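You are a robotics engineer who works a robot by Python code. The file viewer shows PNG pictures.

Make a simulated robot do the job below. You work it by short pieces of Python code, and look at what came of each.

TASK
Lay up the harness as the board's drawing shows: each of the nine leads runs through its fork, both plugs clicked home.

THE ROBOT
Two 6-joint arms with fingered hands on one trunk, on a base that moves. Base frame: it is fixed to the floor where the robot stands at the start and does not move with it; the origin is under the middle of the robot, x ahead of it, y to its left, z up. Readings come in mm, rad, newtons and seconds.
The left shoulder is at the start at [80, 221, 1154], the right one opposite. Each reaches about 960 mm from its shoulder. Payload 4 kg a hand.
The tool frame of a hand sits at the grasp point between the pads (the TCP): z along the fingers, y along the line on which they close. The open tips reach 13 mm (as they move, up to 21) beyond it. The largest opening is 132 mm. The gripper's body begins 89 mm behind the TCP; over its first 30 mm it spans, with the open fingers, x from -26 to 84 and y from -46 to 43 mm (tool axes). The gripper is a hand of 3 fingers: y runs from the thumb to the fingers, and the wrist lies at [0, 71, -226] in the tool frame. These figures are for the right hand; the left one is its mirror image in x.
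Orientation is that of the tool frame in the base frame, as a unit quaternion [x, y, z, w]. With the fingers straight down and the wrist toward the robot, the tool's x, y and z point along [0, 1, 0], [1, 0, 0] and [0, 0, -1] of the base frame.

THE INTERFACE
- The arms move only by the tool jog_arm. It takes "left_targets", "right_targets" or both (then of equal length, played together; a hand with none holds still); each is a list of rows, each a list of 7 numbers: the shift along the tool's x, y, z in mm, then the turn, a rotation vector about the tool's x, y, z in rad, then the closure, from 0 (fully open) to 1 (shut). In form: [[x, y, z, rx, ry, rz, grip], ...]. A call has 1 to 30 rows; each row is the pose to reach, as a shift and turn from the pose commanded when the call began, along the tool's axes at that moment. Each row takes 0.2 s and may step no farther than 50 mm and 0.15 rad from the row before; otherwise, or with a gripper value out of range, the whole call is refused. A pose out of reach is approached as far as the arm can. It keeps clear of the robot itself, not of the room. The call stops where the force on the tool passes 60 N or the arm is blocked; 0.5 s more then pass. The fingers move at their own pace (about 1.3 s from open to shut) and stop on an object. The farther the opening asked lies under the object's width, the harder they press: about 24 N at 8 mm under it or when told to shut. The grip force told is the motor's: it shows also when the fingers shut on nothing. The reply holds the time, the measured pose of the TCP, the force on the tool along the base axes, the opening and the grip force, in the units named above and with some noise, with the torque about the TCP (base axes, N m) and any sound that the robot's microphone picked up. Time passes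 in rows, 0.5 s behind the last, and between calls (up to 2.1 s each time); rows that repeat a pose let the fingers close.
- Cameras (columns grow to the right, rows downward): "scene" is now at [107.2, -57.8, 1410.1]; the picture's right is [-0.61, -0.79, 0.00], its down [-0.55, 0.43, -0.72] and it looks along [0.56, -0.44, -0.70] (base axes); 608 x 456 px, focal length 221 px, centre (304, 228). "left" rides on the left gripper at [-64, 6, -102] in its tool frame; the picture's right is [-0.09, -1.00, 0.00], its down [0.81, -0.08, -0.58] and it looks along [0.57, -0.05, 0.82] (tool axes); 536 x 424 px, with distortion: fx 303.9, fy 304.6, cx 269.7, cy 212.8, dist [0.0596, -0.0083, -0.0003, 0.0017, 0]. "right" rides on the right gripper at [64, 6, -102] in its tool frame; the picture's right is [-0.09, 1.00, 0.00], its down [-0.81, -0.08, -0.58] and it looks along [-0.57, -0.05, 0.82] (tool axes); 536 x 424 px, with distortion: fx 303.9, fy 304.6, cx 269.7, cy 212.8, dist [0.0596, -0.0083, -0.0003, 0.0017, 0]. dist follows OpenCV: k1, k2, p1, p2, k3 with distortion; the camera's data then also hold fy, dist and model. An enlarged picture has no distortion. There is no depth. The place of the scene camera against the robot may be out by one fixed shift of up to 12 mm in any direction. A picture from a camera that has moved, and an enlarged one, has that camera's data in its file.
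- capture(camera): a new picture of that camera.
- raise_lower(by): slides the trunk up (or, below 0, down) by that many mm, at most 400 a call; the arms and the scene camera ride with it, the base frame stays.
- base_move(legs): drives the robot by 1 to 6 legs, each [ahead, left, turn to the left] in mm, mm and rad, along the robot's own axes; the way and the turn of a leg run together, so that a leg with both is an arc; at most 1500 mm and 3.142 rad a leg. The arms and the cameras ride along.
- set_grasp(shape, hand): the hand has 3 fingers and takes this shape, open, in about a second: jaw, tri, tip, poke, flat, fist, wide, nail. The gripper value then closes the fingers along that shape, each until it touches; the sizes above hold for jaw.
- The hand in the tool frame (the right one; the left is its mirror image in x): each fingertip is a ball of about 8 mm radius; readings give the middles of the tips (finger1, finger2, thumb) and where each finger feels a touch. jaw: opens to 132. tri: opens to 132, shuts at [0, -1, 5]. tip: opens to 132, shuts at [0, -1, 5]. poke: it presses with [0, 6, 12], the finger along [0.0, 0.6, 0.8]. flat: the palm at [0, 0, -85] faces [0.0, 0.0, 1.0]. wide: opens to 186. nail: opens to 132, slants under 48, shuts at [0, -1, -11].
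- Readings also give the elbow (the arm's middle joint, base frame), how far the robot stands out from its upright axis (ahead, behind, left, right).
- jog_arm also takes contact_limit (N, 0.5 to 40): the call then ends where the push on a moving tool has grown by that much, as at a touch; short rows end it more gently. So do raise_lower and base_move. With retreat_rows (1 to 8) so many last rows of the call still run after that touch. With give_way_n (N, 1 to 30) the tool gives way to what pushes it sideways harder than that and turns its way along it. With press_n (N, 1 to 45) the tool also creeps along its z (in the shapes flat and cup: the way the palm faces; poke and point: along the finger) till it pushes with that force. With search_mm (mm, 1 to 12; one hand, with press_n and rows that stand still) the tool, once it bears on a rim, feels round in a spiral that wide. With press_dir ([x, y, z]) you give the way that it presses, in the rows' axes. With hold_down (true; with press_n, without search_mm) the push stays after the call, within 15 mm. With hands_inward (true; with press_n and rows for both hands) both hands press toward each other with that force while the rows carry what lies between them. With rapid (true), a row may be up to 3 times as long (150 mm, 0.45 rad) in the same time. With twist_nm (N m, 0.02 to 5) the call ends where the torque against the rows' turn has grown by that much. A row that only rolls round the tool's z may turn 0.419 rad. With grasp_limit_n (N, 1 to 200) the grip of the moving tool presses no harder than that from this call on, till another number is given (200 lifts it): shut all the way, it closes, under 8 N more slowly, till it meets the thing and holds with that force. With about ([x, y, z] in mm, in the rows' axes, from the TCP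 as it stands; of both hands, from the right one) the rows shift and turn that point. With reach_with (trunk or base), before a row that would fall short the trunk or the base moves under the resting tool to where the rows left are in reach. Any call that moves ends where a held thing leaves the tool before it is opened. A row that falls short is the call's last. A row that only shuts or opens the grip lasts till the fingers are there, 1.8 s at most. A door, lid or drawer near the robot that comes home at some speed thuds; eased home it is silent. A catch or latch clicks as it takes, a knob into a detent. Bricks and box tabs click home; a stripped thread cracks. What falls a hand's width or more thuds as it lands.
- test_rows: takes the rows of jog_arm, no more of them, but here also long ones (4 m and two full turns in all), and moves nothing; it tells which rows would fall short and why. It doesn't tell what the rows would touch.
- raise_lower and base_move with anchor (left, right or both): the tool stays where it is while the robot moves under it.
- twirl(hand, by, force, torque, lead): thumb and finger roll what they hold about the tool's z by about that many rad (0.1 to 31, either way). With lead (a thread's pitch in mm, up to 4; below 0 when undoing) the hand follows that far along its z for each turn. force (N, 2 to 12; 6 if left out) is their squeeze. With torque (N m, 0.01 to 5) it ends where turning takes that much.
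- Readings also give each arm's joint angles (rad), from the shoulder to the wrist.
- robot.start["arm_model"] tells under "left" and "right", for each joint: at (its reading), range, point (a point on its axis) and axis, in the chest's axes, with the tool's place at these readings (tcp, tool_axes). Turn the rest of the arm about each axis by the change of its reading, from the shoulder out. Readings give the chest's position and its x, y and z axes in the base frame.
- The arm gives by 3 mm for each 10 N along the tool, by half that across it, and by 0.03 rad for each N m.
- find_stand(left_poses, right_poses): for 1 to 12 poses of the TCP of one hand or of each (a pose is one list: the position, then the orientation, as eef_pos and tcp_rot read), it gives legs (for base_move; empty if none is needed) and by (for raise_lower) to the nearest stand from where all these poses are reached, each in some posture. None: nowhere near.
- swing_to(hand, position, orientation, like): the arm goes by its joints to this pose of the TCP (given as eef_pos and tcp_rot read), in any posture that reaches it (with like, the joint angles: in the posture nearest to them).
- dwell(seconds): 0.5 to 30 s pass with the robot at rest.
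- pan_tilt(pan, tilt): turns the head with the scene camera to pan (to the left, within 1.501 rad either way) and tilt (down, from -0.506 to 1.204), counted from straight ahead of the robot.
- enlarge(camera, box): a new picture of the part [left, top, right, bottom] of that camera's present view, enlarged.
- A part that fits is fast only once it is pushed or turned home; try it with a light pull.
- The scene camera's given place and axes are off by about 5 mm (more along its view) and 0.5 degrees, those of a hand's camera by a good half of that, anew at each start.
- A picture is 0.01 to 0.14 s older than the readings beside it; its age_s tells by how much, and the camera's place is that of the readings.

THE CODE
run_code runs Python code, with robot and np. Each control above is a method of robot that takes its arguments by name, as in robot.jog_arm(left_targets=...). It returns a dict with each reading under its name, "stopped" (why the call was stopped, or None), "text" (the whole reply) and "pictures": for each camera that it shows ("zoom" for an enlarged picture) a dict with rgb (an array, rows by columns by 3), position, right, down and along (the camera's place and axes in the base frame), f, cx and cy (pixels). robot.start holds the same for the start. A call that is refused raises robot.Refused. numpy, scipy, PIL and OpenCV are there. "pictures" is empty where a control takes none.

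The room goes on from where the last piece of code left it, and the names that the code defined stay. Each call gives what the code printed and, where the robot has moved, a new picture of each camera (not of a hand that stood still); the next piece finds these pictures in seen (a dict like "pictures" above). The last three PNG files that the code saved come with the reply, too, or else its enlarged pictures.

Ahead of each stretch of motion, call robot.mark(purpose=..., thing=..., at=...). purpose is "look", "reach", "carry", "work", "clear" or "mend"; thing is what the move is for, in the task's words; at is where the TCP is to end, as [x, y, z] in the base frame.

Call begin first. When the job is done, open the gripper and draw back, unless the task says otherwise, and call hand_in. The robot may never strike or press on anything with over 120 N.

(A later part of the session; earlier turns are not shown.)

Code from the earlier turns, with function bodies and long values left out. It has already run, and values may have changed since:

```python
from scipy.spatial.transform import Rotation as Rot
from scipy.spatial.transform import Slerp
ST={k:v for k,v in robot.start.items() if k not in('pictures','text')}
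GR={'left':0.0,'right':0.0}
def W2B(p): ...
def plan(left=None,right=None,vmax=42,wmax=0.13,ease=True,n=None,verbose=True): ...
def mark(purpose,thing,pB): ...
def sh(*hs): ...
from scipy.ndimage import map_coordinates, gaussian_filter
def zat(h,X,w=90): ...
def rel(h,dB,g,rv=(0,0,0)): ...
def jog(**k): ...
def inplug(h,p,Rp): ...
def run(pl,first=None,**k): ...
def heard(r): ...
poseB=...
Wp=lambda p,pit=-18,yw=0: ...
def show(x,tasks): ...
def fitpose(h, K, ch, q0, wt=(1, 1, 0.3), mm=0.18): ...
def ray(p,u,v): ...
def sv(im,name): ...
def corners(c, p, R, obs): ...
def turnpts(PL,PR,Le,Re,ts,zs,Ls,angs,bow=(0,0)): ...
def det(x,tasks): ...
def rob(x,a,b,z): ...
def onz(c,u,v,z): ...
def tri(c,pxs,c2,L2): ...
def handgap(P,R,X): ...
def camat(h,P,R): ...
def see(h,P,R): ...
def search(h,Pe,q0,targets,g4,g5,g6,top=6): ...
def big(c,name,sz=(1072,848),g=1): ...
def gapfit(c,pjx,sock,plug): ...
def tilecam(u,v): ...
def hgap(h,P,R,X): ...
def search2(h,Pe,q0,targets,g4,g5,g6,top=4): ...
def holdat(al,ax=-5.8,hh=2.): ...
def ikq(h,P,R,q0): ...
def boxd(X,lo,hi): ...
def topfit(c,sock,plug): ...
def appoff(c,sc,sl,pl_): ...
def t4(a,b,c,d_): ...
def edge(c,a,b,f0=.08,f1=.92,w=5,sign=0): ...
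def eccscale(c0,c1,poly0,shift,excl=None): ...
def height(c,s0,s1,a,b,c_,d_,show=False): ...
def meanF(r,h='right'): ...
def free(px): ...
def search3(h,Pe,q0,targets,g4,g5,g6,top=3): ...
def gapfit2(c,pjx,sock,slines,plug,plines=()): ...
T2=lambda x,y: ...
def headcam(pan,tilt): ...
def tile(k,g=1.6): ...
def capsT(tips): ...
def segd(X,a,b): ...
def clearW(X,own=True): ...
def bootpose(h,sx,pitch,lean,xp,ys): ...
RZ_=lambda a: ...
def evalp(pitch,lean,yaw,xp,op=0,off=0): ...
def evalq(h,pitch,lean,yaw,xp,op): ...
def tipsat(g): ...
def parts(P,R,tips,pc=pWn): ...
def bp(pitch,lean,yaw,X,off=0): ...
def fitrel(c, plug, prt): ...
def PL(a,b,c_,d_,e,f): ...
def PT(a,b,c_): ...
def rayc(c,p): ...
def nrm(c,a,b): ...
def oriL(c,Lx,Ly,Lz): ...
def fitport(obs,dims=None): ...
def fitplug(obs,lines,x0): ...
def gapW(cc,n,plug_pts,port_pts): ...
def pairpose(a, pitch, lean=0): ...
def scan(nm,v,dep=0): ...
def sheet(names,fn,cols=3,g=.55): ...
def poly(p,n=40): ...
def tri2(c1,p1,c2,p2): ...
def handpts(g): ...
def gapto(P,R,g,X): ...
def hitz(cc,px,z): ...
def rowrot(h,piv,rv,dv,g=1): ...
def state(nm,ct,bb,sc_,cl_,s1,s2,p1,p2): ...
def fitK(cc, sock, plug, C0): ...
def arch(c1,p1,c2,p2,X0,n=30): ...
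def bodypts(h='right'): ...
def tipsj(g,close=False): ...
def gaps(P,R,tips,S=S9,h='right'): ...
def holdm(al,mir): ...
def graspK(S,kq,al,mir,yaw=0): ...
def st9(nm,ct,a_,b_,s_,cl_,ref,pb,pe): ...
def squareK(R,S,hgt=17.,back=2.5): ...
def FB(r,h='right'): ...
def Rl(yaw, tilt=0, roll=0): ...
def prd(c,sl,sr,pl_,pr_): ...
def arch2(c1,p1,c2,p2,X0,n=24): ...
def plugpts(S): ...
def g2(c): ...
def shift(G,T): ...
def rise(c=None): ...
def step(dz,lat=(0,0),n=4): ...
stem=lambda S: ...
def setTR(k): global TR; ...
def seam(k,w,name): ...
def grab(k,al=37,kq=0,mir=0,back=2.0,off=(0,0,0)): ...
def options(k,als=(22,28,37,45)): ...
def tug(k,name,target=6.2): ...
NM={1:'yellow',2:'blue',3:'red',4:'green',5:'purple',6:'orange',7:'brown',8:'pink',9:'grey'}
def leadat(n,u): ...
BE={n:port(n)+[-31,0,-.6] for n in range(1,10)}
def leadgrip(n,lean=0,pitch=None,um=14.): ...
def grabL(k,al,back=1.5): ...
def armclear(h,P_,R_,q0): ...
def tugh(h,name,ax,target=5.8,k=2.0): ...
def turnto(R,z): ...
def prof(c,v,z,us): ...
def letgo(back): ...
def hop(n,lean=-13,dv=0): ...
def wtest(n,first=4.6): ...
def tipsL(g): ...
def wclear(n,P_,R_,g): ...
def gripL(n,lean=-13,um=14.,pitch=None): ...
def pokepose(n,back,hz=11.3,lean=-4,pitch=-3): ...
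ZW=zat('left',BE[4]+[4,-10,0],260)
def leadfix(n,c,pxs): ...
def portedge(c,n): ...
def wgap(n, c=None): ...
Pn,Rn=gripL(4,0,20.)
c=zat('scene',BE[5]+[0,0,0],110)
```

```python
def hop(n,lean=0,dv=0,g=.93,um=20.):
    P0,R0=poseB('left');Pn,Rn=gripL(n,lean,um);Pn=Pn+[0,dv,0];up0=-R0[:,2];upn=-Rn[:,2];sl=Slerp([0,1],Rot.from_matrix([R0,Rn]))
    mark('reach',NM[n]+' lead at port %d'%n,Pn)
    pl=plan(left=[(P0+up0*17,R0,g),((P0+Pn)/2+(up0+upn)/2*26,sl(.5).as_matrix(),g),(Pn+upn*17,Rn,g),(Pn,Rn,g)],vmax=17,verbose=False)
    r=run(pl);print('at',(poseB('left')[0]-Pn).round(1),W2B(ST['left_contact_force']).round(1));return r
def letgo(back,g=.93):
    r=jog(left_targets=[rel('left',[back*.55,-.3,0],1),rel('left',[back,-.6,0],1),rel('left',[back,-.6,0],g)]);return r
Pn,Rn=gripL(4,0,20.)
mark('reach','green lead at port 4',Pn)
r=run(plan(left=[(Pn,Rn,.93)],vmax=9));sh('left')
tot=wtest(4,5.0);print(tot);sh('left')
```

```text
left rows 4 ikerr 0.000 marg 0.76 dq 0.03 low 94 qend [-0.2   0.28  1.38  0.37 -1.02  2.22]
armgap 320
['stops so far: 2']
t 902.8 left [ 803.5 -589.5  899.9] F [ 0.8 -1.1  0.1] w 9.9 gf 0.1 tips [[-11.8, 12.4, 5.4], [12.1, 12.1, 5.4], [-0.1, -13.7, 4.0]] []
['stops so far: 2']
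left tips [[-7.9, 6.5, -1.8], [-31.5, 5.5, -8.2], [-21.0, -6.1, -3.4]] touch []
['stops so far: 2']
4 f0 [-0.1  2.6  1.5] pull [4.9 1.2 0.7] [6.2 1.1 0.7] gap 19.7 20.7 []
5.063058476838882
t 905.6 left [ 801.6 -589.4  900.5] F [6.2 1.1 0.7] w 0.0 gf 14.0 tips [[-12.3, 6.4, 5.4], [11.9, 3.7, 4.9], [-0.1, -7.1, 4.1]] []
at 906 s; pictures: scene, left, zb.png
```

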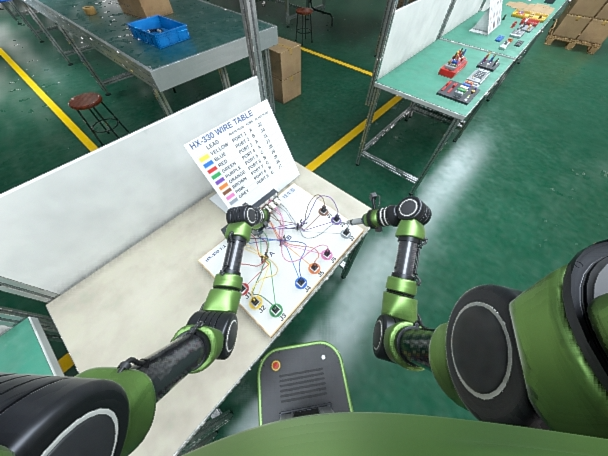

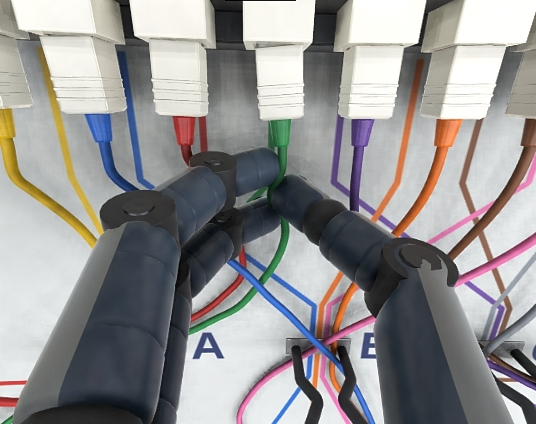

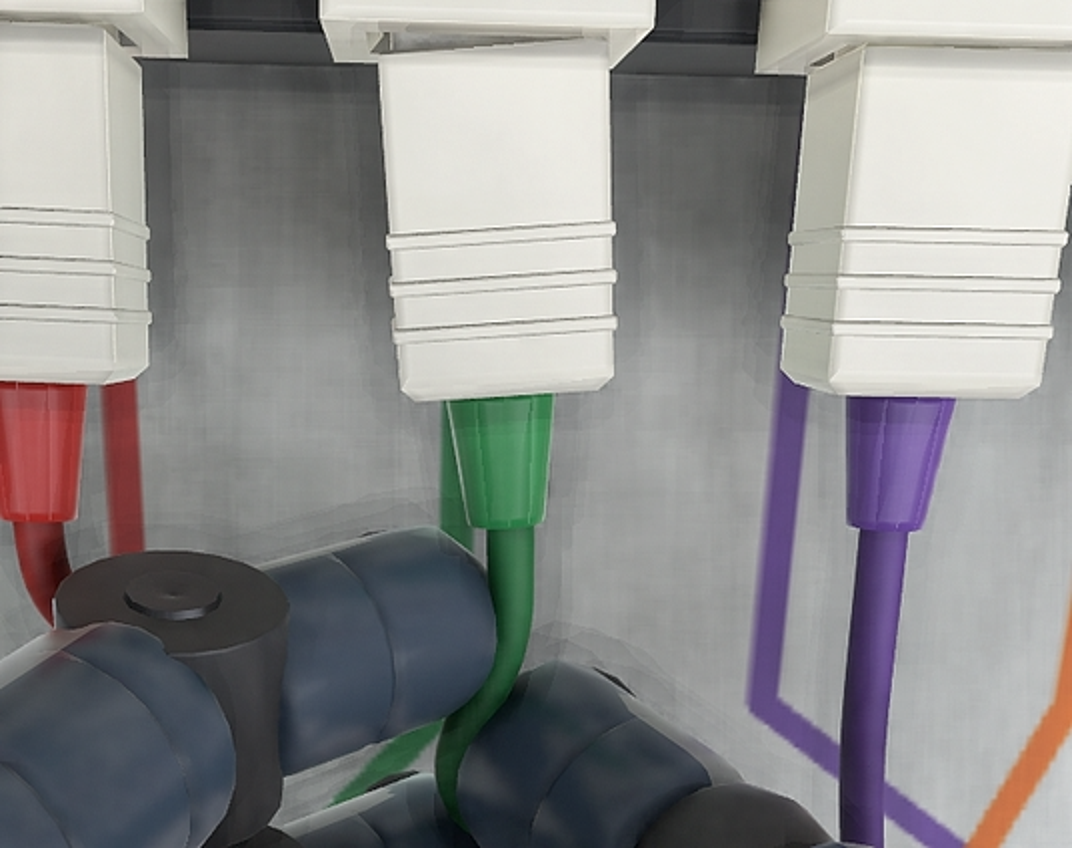

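```python
mark('work',"green lead's white plug in port 4, slacken",poseB('left')[0]+[3,2,0])
r=jog(left_targets=[rel('left',np.array([6.5,3.2,.5])*x,1) for x in(.35,.7,1,1,1)]);print(FB(r,'left'),wgap(4),heard(r));sh('left')
big(zat('left',BE[4]+[6,-6,0],220),'zb.png',(1072,848),.9)
```

```text
['stops so far: 2']
[-0.6  0.3  0.2] 20.65 []
t 907.1 left [ 804.5 -586.7  899.6] F [-2.2  1.   0.2] w 0.0 gf 14.2 tips [[-11.6, 6.2, 5.9], [11.9, 3.7, 4.9], [-0.8, -6.0, 3.8]] []
at 907 s; pictures: scene, left, zb.png
```

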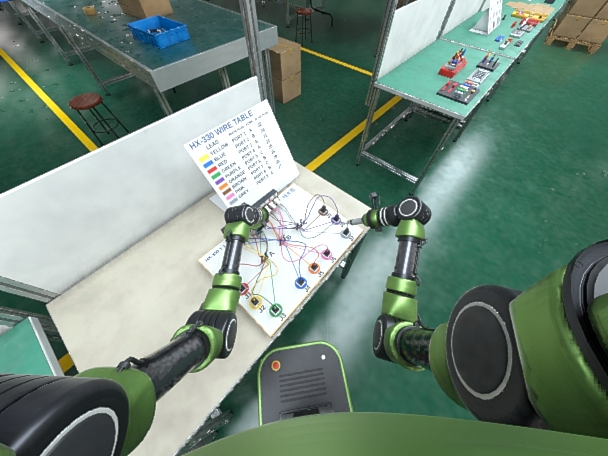

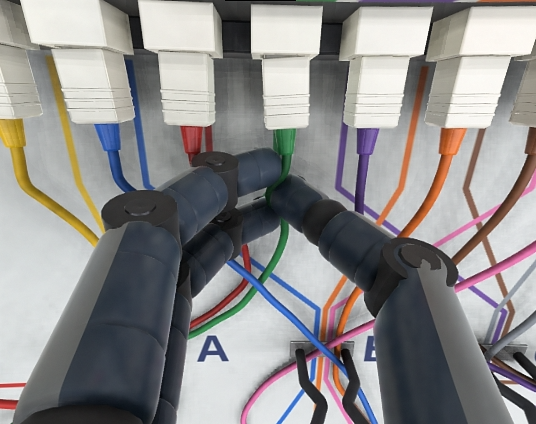

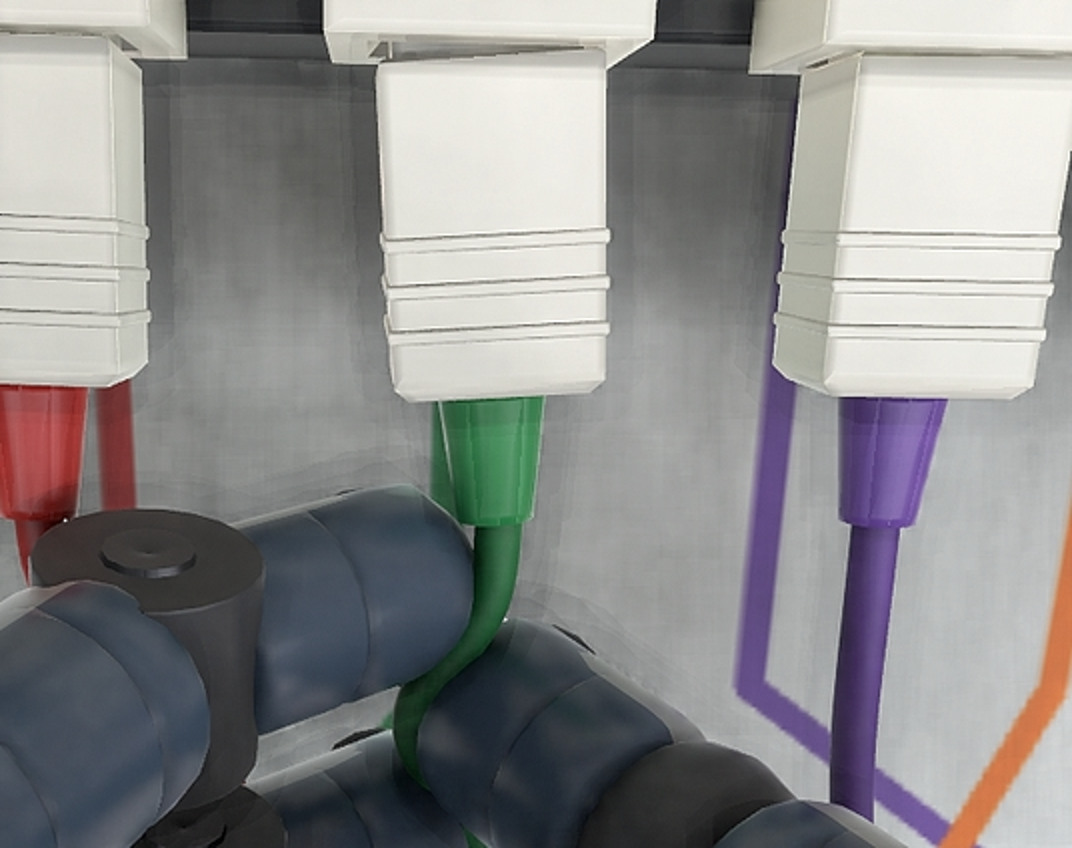

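```python
def wpoke(n,dv=0,lean=-4,via=None,lim=12):
    P0,R0=poseB('left');Pk,Rk=pokepose(n,4,10.5,lean);Pk=Pk+[0,dv,0]
    mark('reach',NM[n]+" lead's white plug in port %d"%n,Pk)
    w=via if via is not None else [(P0-R0[:,2]*12,R0,.93)]
    r=run(plan(left=w+[(Pk+[-1,0,2],Rk,.945),(Pk,Rk,.945)],vmax=14,verbose=False));inplug('left',BE[n],np.eye(3));print(W2B(ST['left_contact_force']).round(1))
    mark('work',NM[n]+" lead's white plug in port %d, press flush"%n,Pk+[9,0,0])
    r=jog(left_targets=[rel('left',np.array([15,0,1.])*x,.945) for x in(.2,.4,.6,.8,1,1)],contact_limit=lim);inplug('left',BE[n],np.eye(3));print(W2B(ST['left_contact_force']).round(1),heard(r),wgap(n))
    big(zat('left',BE[n]+[12,-6,0],220),'zb.png',(1072,848),.9);return r
Pk,Rk=pokepose(4,4,10.5,-4);print(Pk,poseB('left')[0],wclear(4,Pk,Rk,.945))
r=jog(left_targets=[rel('left',[-1,-1.5,0],.93)]);inplug('left',BE[4],np.eye(3))
r=wpoke(4,dv=1.5)
```

```text
[ 812.286 -599.952  917.23 ] [ 804.501 -586.656  899.6  ] {'f1': (np.float64(13.4), np.float64(19.5)), 'f2': (np.float64(27.3), np.float64(25.1)), 'th': (np.float64(9.1), np.float64(6.8))}
['stops so far: 2']
left tips [[-7.1, 14.2, -0.2], [-30.3, 17.4, -6.4], [-20.7, -12.3, -1.5]] touch []
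['stops so far: 2']
left tips [[-1.8, -2.7, 9.6], [-25.8, -2.6, 11.0], [-13.8, -21.5, 13.3]] touch [[2.0, -0.9, 2.0], None, None]
[-0.2  0.3  0.2]
['stops so far: 2', "stopped in row 6 (left hand): the force on the tool changed by as much as was asked; the commanded pose now lies on the row's line, as far along as the tool got"]
left tips [[5.6, -0.3, 12.0], [-18.9, 0.4, 14.8], [-6.4, -25.4, 15.9]] touch [[10.4, -1.0, 7.1], None, None]
[-3.4  0.6  3.3] [] 16.4
at 912 s; pictures: scene, left, zb.png
```

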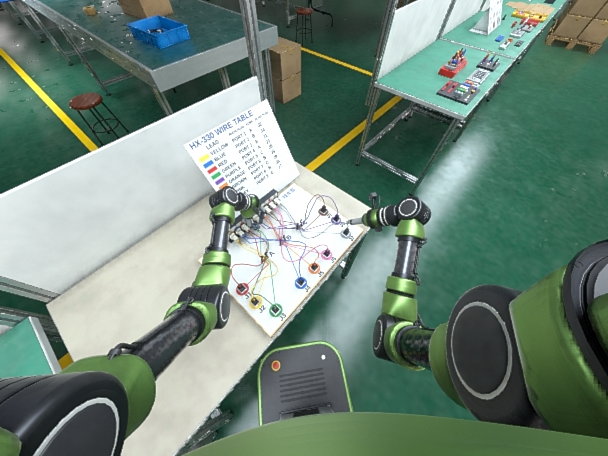

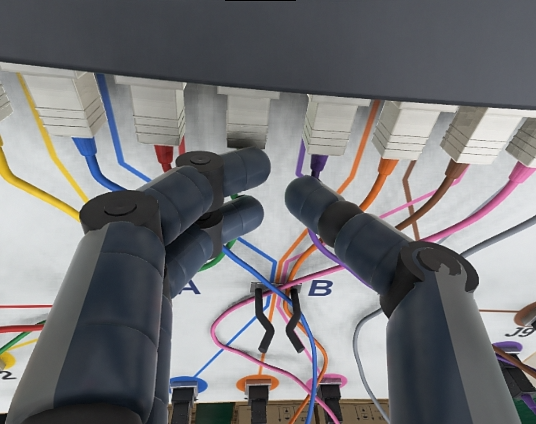

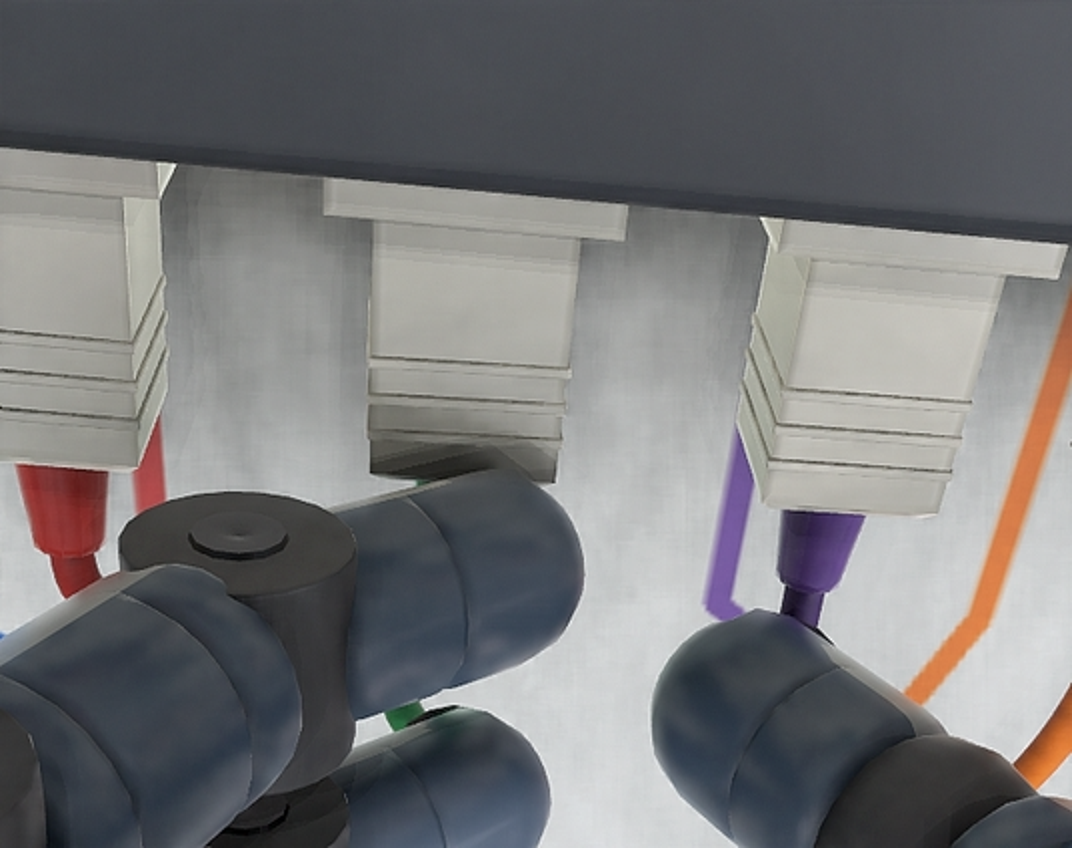

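```python
def wtest(n,first=4.8,sv=2.0):
    g0=wgap(n)
    r=jog(left_targets=[rel('left',[0,sv*.6,0],.96),rel('left',[0,sv,0],1),rel('left',[0,sv,0],1),rel('left',[0,sv,0],1)]);inplug('left',BE[n],np.eye(3));f0=W2B(ST['left_contact_force'])
    mark('work',NM[n]+" lead's white plug in port %d, light pull"%n,poseB('left')[0]+[-2,0,0])
    tot=first-np.clip(f0[0],-1,3)*.9;v=np.array([-tot,np.clip(.7+.5*f0[1],0,2.2),0])
    r=jog(left_targets=[rel('left',v*x,1) for x in(.35,.7,1,1,1,1,1)]);f=FB(r,'left');g1=wgap(n);print(n,'f0',f0.round(1),'pull',f,W2B(ST['left_contact_force']).round(1),'gap',g0,g1,heard(r))
    fl=(f[0]+W2B(ST['left_contact_force'])[0])/2
    if fl<4.6 and g1-g0<.6 and not heard(r):
        s=float(np.clip((5.3-fl)/1.1,.8,2.4));tot+=s
        r=jog(left_targets=[rel('left',[-s,np.clip(.4*f[1],-.6,.6),0],1)]*5);f=FB(r,'left');g1=wgap(n);print(n,'more',f,W2B(ST['left_contact_force']).round(1),'gap',g0,g1,heard(r))
    big(zat('left',BE[n]+[6,6,0],240),'zb.png',(1072,848),.9);return tot
P0,R0=poseB('left');Pn,Rn=gripL(5,0,20.);Pn=Pn+[0,.6,0];sl=Slerp([0,1],Rot.from_matrix([R0,Rn]))
mark('reach','purple lead at port 5',Pn)
pl=plan(left=[(P0+[-7,-2,3],sl(.2).as_matrix(),.94),(Pn-Rn[:,2]*21,Rn,.93),(Pn-Rn[:,2]*10,Rn,.93),(Pn,Rn,.93)],vmax=14)
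r=run(pl);print((poseB('left')[0]-Pn).round(1),W2B(ST['left_contact_force']).round(1));inplug('left',BE[5],np.eye(3))
big(zat('left',BE[5]+[6,6,0],240),'za.png',(1072,848),.9)
```

```text
left rows 6 ikerr 0.000 marg 0.55 dq 0.12 low 98 qend [-0.22  0.39  1.24  0.31 -0.98  2.44]
armgap 312
['stops so far: 2']
[ 1.5  0.4 -2.1] [ 0.3 -1.  -0.1]
left tips [[-7.4, 14.0, -2.1], [-30.6, 12.2, -6.7], [-17.1, -14.5, -2.7]] touch []
at 913 s; pictures: scene, left, za.png
```

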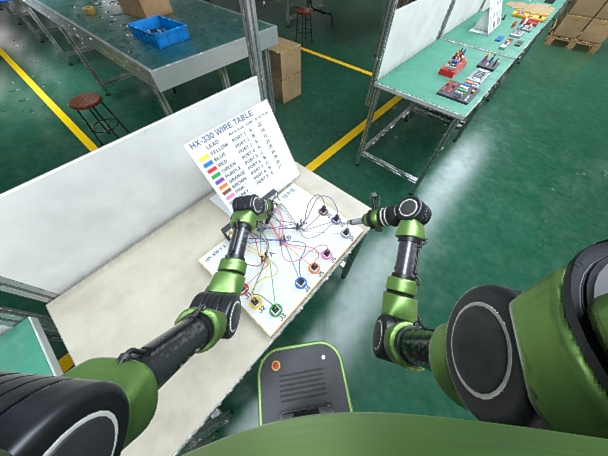

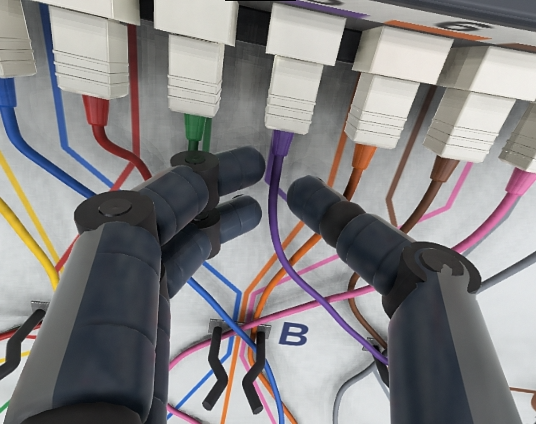

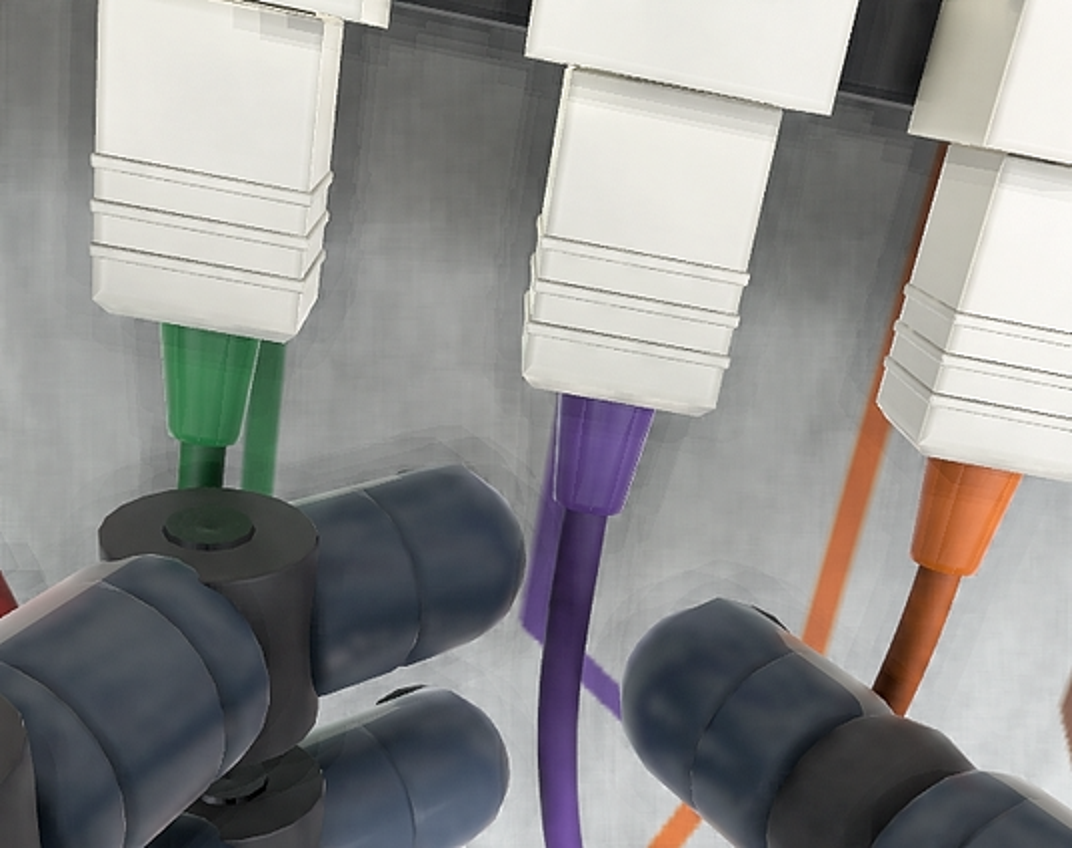

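```python
def wtest(n,first=4.8,sv=(0,2.0,0)):
    g0=wgap(n);sv=np.array(sv,float)
    r=jog(left_targets=[rel('left',sv*.7,.95),rel('left',sv,1),rel('left',sv,1),rel('left',sv,1)]);inplug('left',BE[n],np.eye(3));f0=W2B(ST['left_contact_force'])
    mark('work',NM[n]+" lead's white plug in port %d, light pull"%n,poseB('left')[0]+[-2,0,0])
    tot=first-np.clip(f0[0],-1,3)*.9;v=np.array([-tot,np.clip(.7+.5*f0[1],0,2.2),0])
    r=jog(left_targets=[rel('left',v*x,1) for x in(.35,.7,1,1,1,1,1)]);f=FB(r,'left');g1=wgap(n);print(n,'f0',f0.round(1),'pull',f,W2B(ST['left_contact_force']).round(1),'gap',g0,g1,heard(r))
    fl=(f[0]+W2B(ST['left_contact_force'])[0])/2
    if fl<4.6 and g1-g0<.6 and not heard(r):
        s=float(np.clip((5.3-fl)/1.1,.8,2.4));tot+=s
        r=jog(left_targets=[rel('left',[-s,np.clip(.4*f[1],-.6,.6),0],1)]*5);f=FB(r,'left');g1=wgap(n);print(n,'more',f,W2B(ST['left_contact_force']).round(1),'gap',g0,g1,heard(r))
    big(zat('left',BE[n]+[6,6,0],240),'zb.png',(1072,848),.9);return tot
tot=wtest(5,4.8,(-1.2,1.6,1.8));print(tot)
```

```text
['stops so far: 2']
left tips [[-9.3, 9.1, -2.0], [-32.1, 2.5, -5.6], [-19.1, -7.6, -2.4]] touch []
['stops so far: 2']
5 f0 [1.8 1.8 0.2] pull [4.9 0.4 0.7] [4.7 0.6 0.4] gap 18.8 19.4 []
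3.141615290704242
at 916 s; pictures: scene, left, zb.png
```

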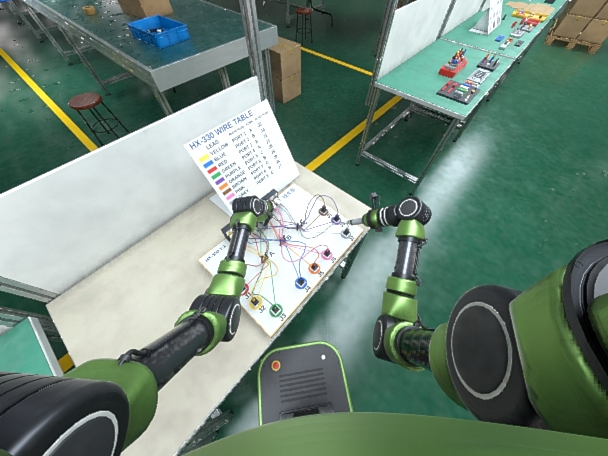

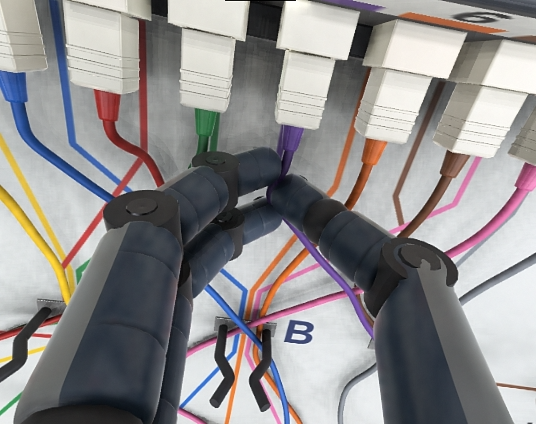

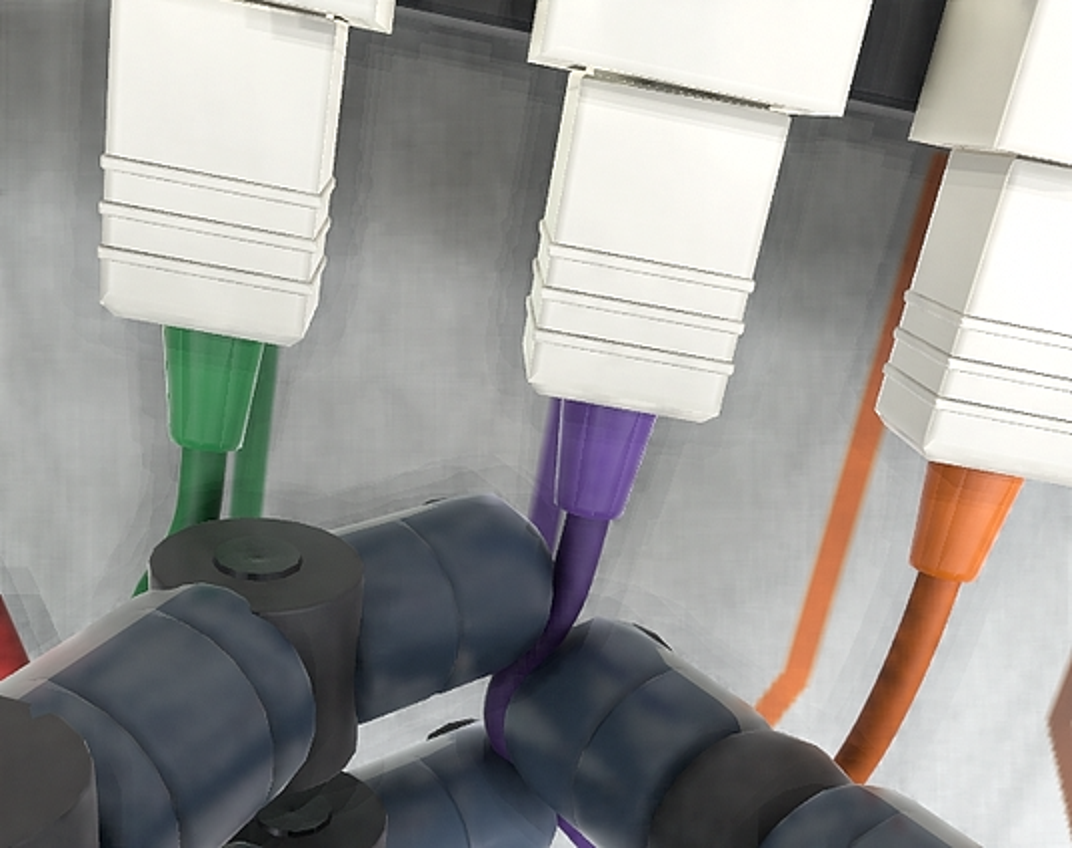

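```python
for n in (6,7,8):
  for um in (17,20):
    for pitch in (None,5,0):
        for lean in (0,4):
            P_,R_=gripL(n,lean,um,pitch);w=wclear(n,P_,R_,.935);print(n,um,pitch,lean,P_.round(1),{k:(float(a),float(b)) for k,(a,b) in w.items()})
print([(n,leadat(n,8).round(1),leadat(n,20).round(1),leadat(n,32).round(1)) for n in range(5,10)])
```

```text
6 17 None 0 [ 806.7 -650.5  902.1] {'f1': (2.7, 4.1), 'f2': (15.1, -1.6), 'th': (15.4, 4.7)}
6 17 None 4 [ 806.7 -650.8  902. ] {'f1': (4.0, 5.3), 'f2': (15.8, -0.5), 'th': (14.8, 3.3)}
6 17 5 0 [ 807.1 -650.6  902.1] {'f1': (2.1, 3.6), 'f2': (14.8, -0.7), 'th': (14.8, 4.5)}
6 17 5 4 [ 807.1 -650.9  902.1] {'f1': (3.4, 4.9), 'f2': (15.5, 0.4), 'th': (14.2, 3.1)}
6 17 0 0 [ 807.5 -650.7  902.1] {'f1': (1.5, 3.2), 'f2': (14.4, -0.0), 'th': (14.2, 4.4)}
6 17 0 4 [ 807.4 -651.   902.1] {'f1': (2.9, 4.5), 'f2': (15.1, 1.0), 'th': (13.5, 3.0)}
6 20 None 0 [ 803.6 -649.8  901.4] {'f1': (3.2, 3.7), 'f2': (17.1, -2.9), 'th': (18.9, 4.8)}
6 20 None 4 [ 803.5 -650.1  901.4] {'f1': (4.4, 4.9), 'f2': (17.8, -1.9), 'th': (18.3, 3.5)}
6 20 5 0 [ 804.1 -650.   901.5] {'f1': (2.2, 3.2), 'f2': (16.6, -1.7), 'th': (18.1, 4.8)}
6 20 5 4 [ 804.1 -650.2  901.5] {'f1': (3.5, 4.5), 'f2': (17.2, -0.7), 'th': (17.6, 3.4)}
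6 20 0 0 [ 804.5 -650.   901.5] {'f1': (1.5, 2.8), 'f2': (16.1, -1.1), 'th': (17.4, 4.6)}
6 20 0 4 [ 804.4 -650.3  901.5] {'f1': (2.9, 4.1), 'f2': (16.8, 0.0), 'th': (16.9, 3.2)}
7 17 None 0 [ 806.6 -682.5  902. ] {'f1': (2.5, 3.6), 'f2': (15.8, 2.3), 'th': (15.0, 2.9)}
7 17 None 4 [ 806.5 -682.8  902. ] {'f1': (3.7, 4.8), 'f2': (16.4, 3.5), 'th': (14.3, 1.4)}
7 17 5 0 [ 807.  -682.5  902.1] {'f1': (1.8, 3.1), 'f2': (15.4, 2.8), 'th': (14.3, 2.9)}
7 17 5 4 [ 806.9 -682.8  902. ] {'f1': (3.0, 4.4), 'f2': (16.1, 4.1), 'th': (13.6, 1.4)}
7 17 0 0 [ 807.3 -682.6  902.1] {'f1': (1.2, 2.7), 'f2': (15.0, 3.3), 'th': (13.7, 3.0)}
7 17 0 4 [ 807.3 -682.9  902. ] {'f1': (2.5, 4.0), 'f2': (15.7, 4.5), 'th': (13.0, 1.5)}
7 20 None 0 [ 803.4 -681.9  901.3] {'f1': (3.1, 3.3), 'f2': (18.1, 2.1), 'th': (18.2, 2.6)}
7 20 None 4 [ 803.4 -682.2  901.3] {'f1': (4.3, 4.5), 'f2': (18.7, 3.4), 'th': (17.6, 1.2)}
7 20 5 0 [ 804.  -682.   901.4] {'f1': (2.0, 2.7), 'f2': (17.5, 3.0), 'th': (17.3, 2.7)}
7 20 5 4 [ 803.9 -682.3  901.4] {'f1': (3.2, 3.9), 'f2': (18.2, 4.2), 'th': (16.7, 1.3)}
7 20 0 0 [ 804.3 -682.1  901.4] {'f1': (1.3, 2.2), 'f2': (17.1, 3.4), 'th': (16.6, 2.8)}
7 20 0 4 [ 804.3 -682.3  901.4] {'f1': (2.6, 3.5), 'f2': (17.7, 4.6), 'th': (16.0, 1.3)}
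8 17 None 0 [ 806.7 -714.   903.3] {'f1': (2.7, 4.3), 'f2': (14.6, 2.5), 'th': (15.9, 8.8)}
8 17 None 4 [ 806.7 -714.2  903.3] {'f1': (3.9, 5.5), 'f2': (15.3, 3.6), 'th': (15.2, 7.4)}
8 17 5 0 [ 806.8 -714.   903.4] {'f1': (2.5, 4.2), 'f2': (14.5, 2.6), 'th': (15.7, 8.8)}
8 17 5 4 [ 806.8 -714.3  903.3] {'f1': (3.8, 5.4), 'f2': (15.2, 3.8), 'th': (15.1, 7.4)}
8 17 0 0 [ 807.2 -714.1  903.4] {'f1': (2.0, 3.7), 'f2': (14.3, 3.2), 'th': (15.1, 8.7)}
8 17 0 4 [ 807.1 -714.3  903.3] {'f1': (3.2, 4.9), 'f2': (15.0, 4.3), 'th': (14.5, 7.3)}
8 20 None 0 [ 803.6 -713.2  902.9] {'f1': (3.1, 4.2), 'f2': (16.4, 2.0), 'th': (19.4, 9.4)}
8 20 None 4 [ 803.5 -713.5  902.9] {'f1': (4.3, 5.4), 'f2': (17.1, 3.2), 'th': (18.9, 8.0)}
8 20 5 0 [ 803.8 -713.2  903. ] {'f1': (2.7, 3.9), 'f2': (16.3, 2.5), 'th': (19.1, 9.3)}
8 20 5 4 [ 803.8 -713.5  902.9] {'f1': (3.9, 5.1), 'f2': (16.9, 3.6), 'th': (18.5, 7.9)}
8 20 0 0 [ 804.2 -713.3  903. ] {'f1': (2.1, 3.4), 'f2': (15.9, 3.0), 'th': (18.5, 9.2)}
8 20 0 4 [ 804.1 -713.6  903. ] {'f1': (3.3, 4.7), 'f2': (16.6, 4.1), 'th': (18.0, 7.8)}
[(5, array([-8. ,  0.1,  0. ]), array([-20. ,  -0.4,  -1.1]), array([-32. ,  -1.8,  -3.4])), (6, array([-8. ,  0.3,  0.3]), array([-20. ,   2.2,  -1.7]), array([-32. ,   6. ,  -5.3])), (7, array([-8. ,  0.6,  0.1]), array([-20. ,   2.3,  -1.7]), array([-32. ,   5.3,  -5.6])), (8, array([-8. ,  0.7,  0.7]), array([-20. ,   2.9,  -0.1]), array([-32. ,   6.9,  -3. ])), (9, array([-8. , -0.8, -0.7]), array([-20. ,  -0.4,  -3. ]), array([-32. ,   2.3,  -6.3]))]
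at 916 s; pictures: none, as the robot has not moved
```

```python
def hop(n,lean=0,dv=0,g=.935,um=20.,pitch=None):
    P0,R0=poseB('left');Pn,Rn=gripL(n,lean,um,pitch);Pn=Pn+[0,dv,0];up0=-R0[:,2];upn=-Rn[:,2];sl=Slerp([0,1],Rot.from_matrix([R0,Rn]))
    mark('reach',NM[n]+' lead at port %d'%n,Pn)
    pl=plan(left=[(P0+up0*17,R0,g),((P0+Pn)/2+(up0+upn)/2*26,sl(.5).as_matrix(),g),(Pn+upn*17,Rn,g),(Pn,Rn,g)],vmax=17,verbose=True)
    r=run(pl);print('at',(poseB('left')[0]-Pn).round(1),W2B(ST['left_contact_force']).round(1));inplug('left',BE[n],np.eye(3))
    big(zat('left',BE[n]+[6,6,0],260),'za.png',(1072,848),.9);return r
mark('clear',"purple lead",poseB('left')[0]+[2,0,0])
r=jog(left_targets=[rel('left',[2.6,-.5,.5],1),rel('left',[4.8,-1,1],1),rel('left',[4.8,-2,1],.935)]);print(W2B(ST['left_contact_force']).round(1))
r=hop(6,3,0,.935,18.,5)
```

```text
['stops so far: 2']
[ 0.1  0.1 -0.1]
left rows 6 ikerr 0.000 marg 0.55 dq 0.13 low 98 qend [-0.22  0.55  1.    0.48 -1.09  2.12]
armgap 303
['stops so far: 2']
at [-1.1  1.7  2. ] [-0.2 -0.6  0.3]
left tips [[-4.9, 12.9, 1.1], [-28.2, 19.3, -0.8], [-21.7, -10.1, -0.3]] touch []
at 919 s; pictures: scene, left, za.png
```

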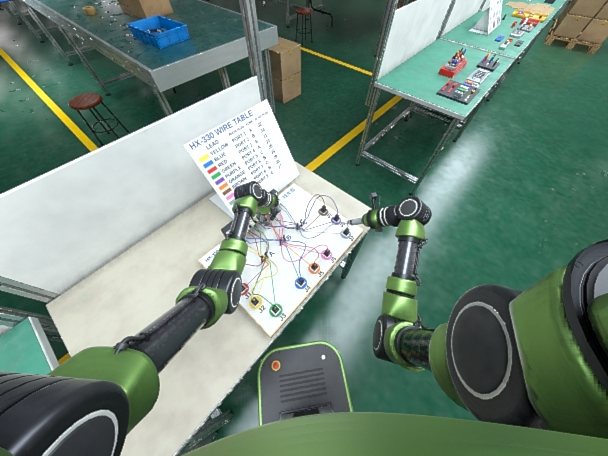

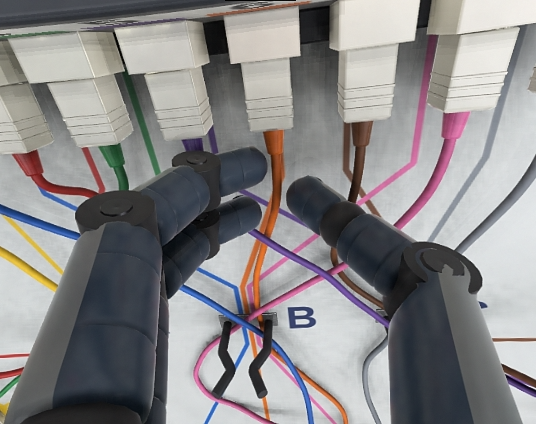

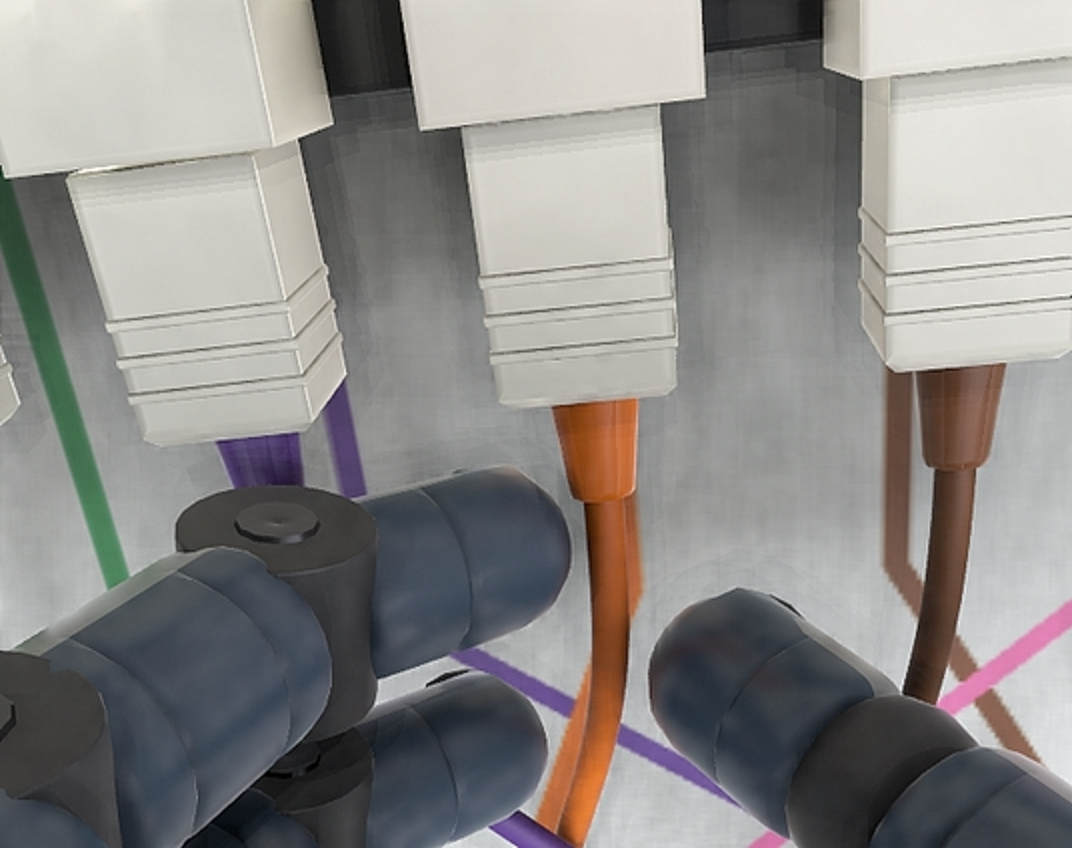

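```python
tot=wtest(6,4.8,(-.3,1.8,-1.6));print(tot)
```

```text
['stops so far: 2']
left tips [[-5.2, 9.3, -1.9], [-30.0, 9.6, -3.4], [-19.1, -2.6, -3.2]] touch []
['stops so far: 2']
6 f0 [0.5 0.9 0.5] pull [5.7 0.2 1. ] [ 5.6 -0.5  1.1] gap 19.7 19.3 []
4.384315742047512
at 922 s; pictures: scene, left, zb.png
```

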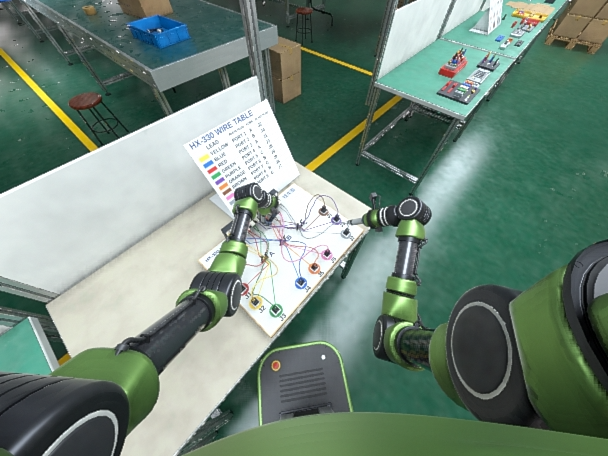

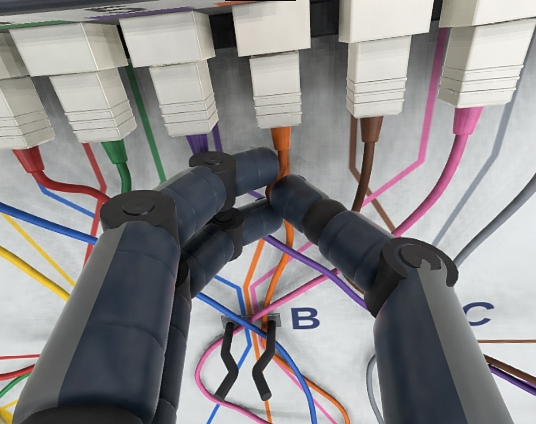

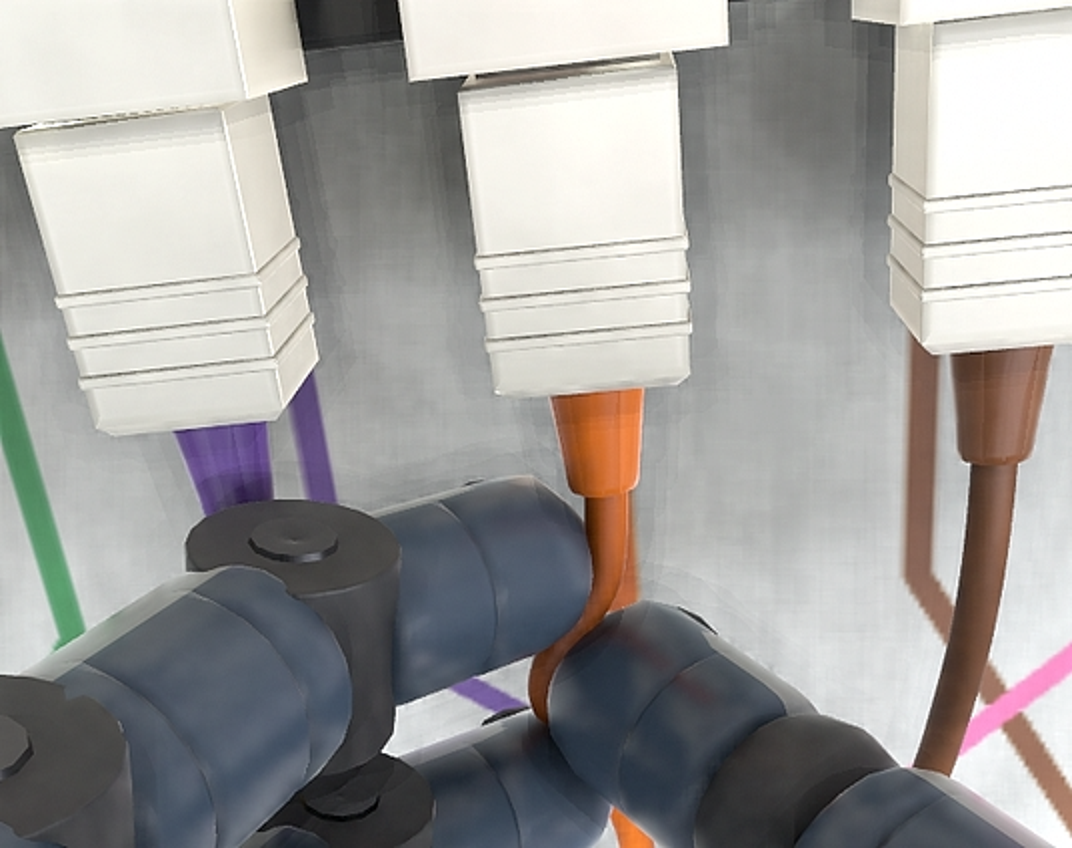

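```python
mark('clear',"orange lead",poseB('left')[0]+[3,0,2])
r=jog(left_targets=[rel('left',[3.5,-.5,.5],1),rel('left',[6.5,-.7,2],1),rel('left',[8,-.7,4],1),rel('left',[8,-.7,4],1)]);print(W2B(ST['left_contact_force']).round(1))
big(zat('left',BE[6]+[6,6,0],240),'zb.png',(1072,848),.9)
r=jog(left_targets=[rel('left',[-2.5,-2,-1],.935)]);print(W2B(ST['left_contact_force']).round(1))
r=hop(7,1,0,.935,18.,None)
```

```text
['stops so far: 2']
[-3.3  1.5 -0.4]
['stops so far: 2']
[ 0.4 -0.3  0.1]
left rows 6 ikerr 0.000 marg 0.52 dq 0.08 low 96 qend [-0.28  0.56  0.97  0.42 -0.94  2.15]
armgap 279
['stops so far: 2']
at [-1.3  0.8 -0.4] [-0.6  0.8 -1. ]
left tips [[-5.4, 12.7, -0.0], [-27.9, 16.4, -4.5], [-21.9, -11.0, -3.1]] touch []
at 926 s; pictures: scene, left, zb.png, za.png
```

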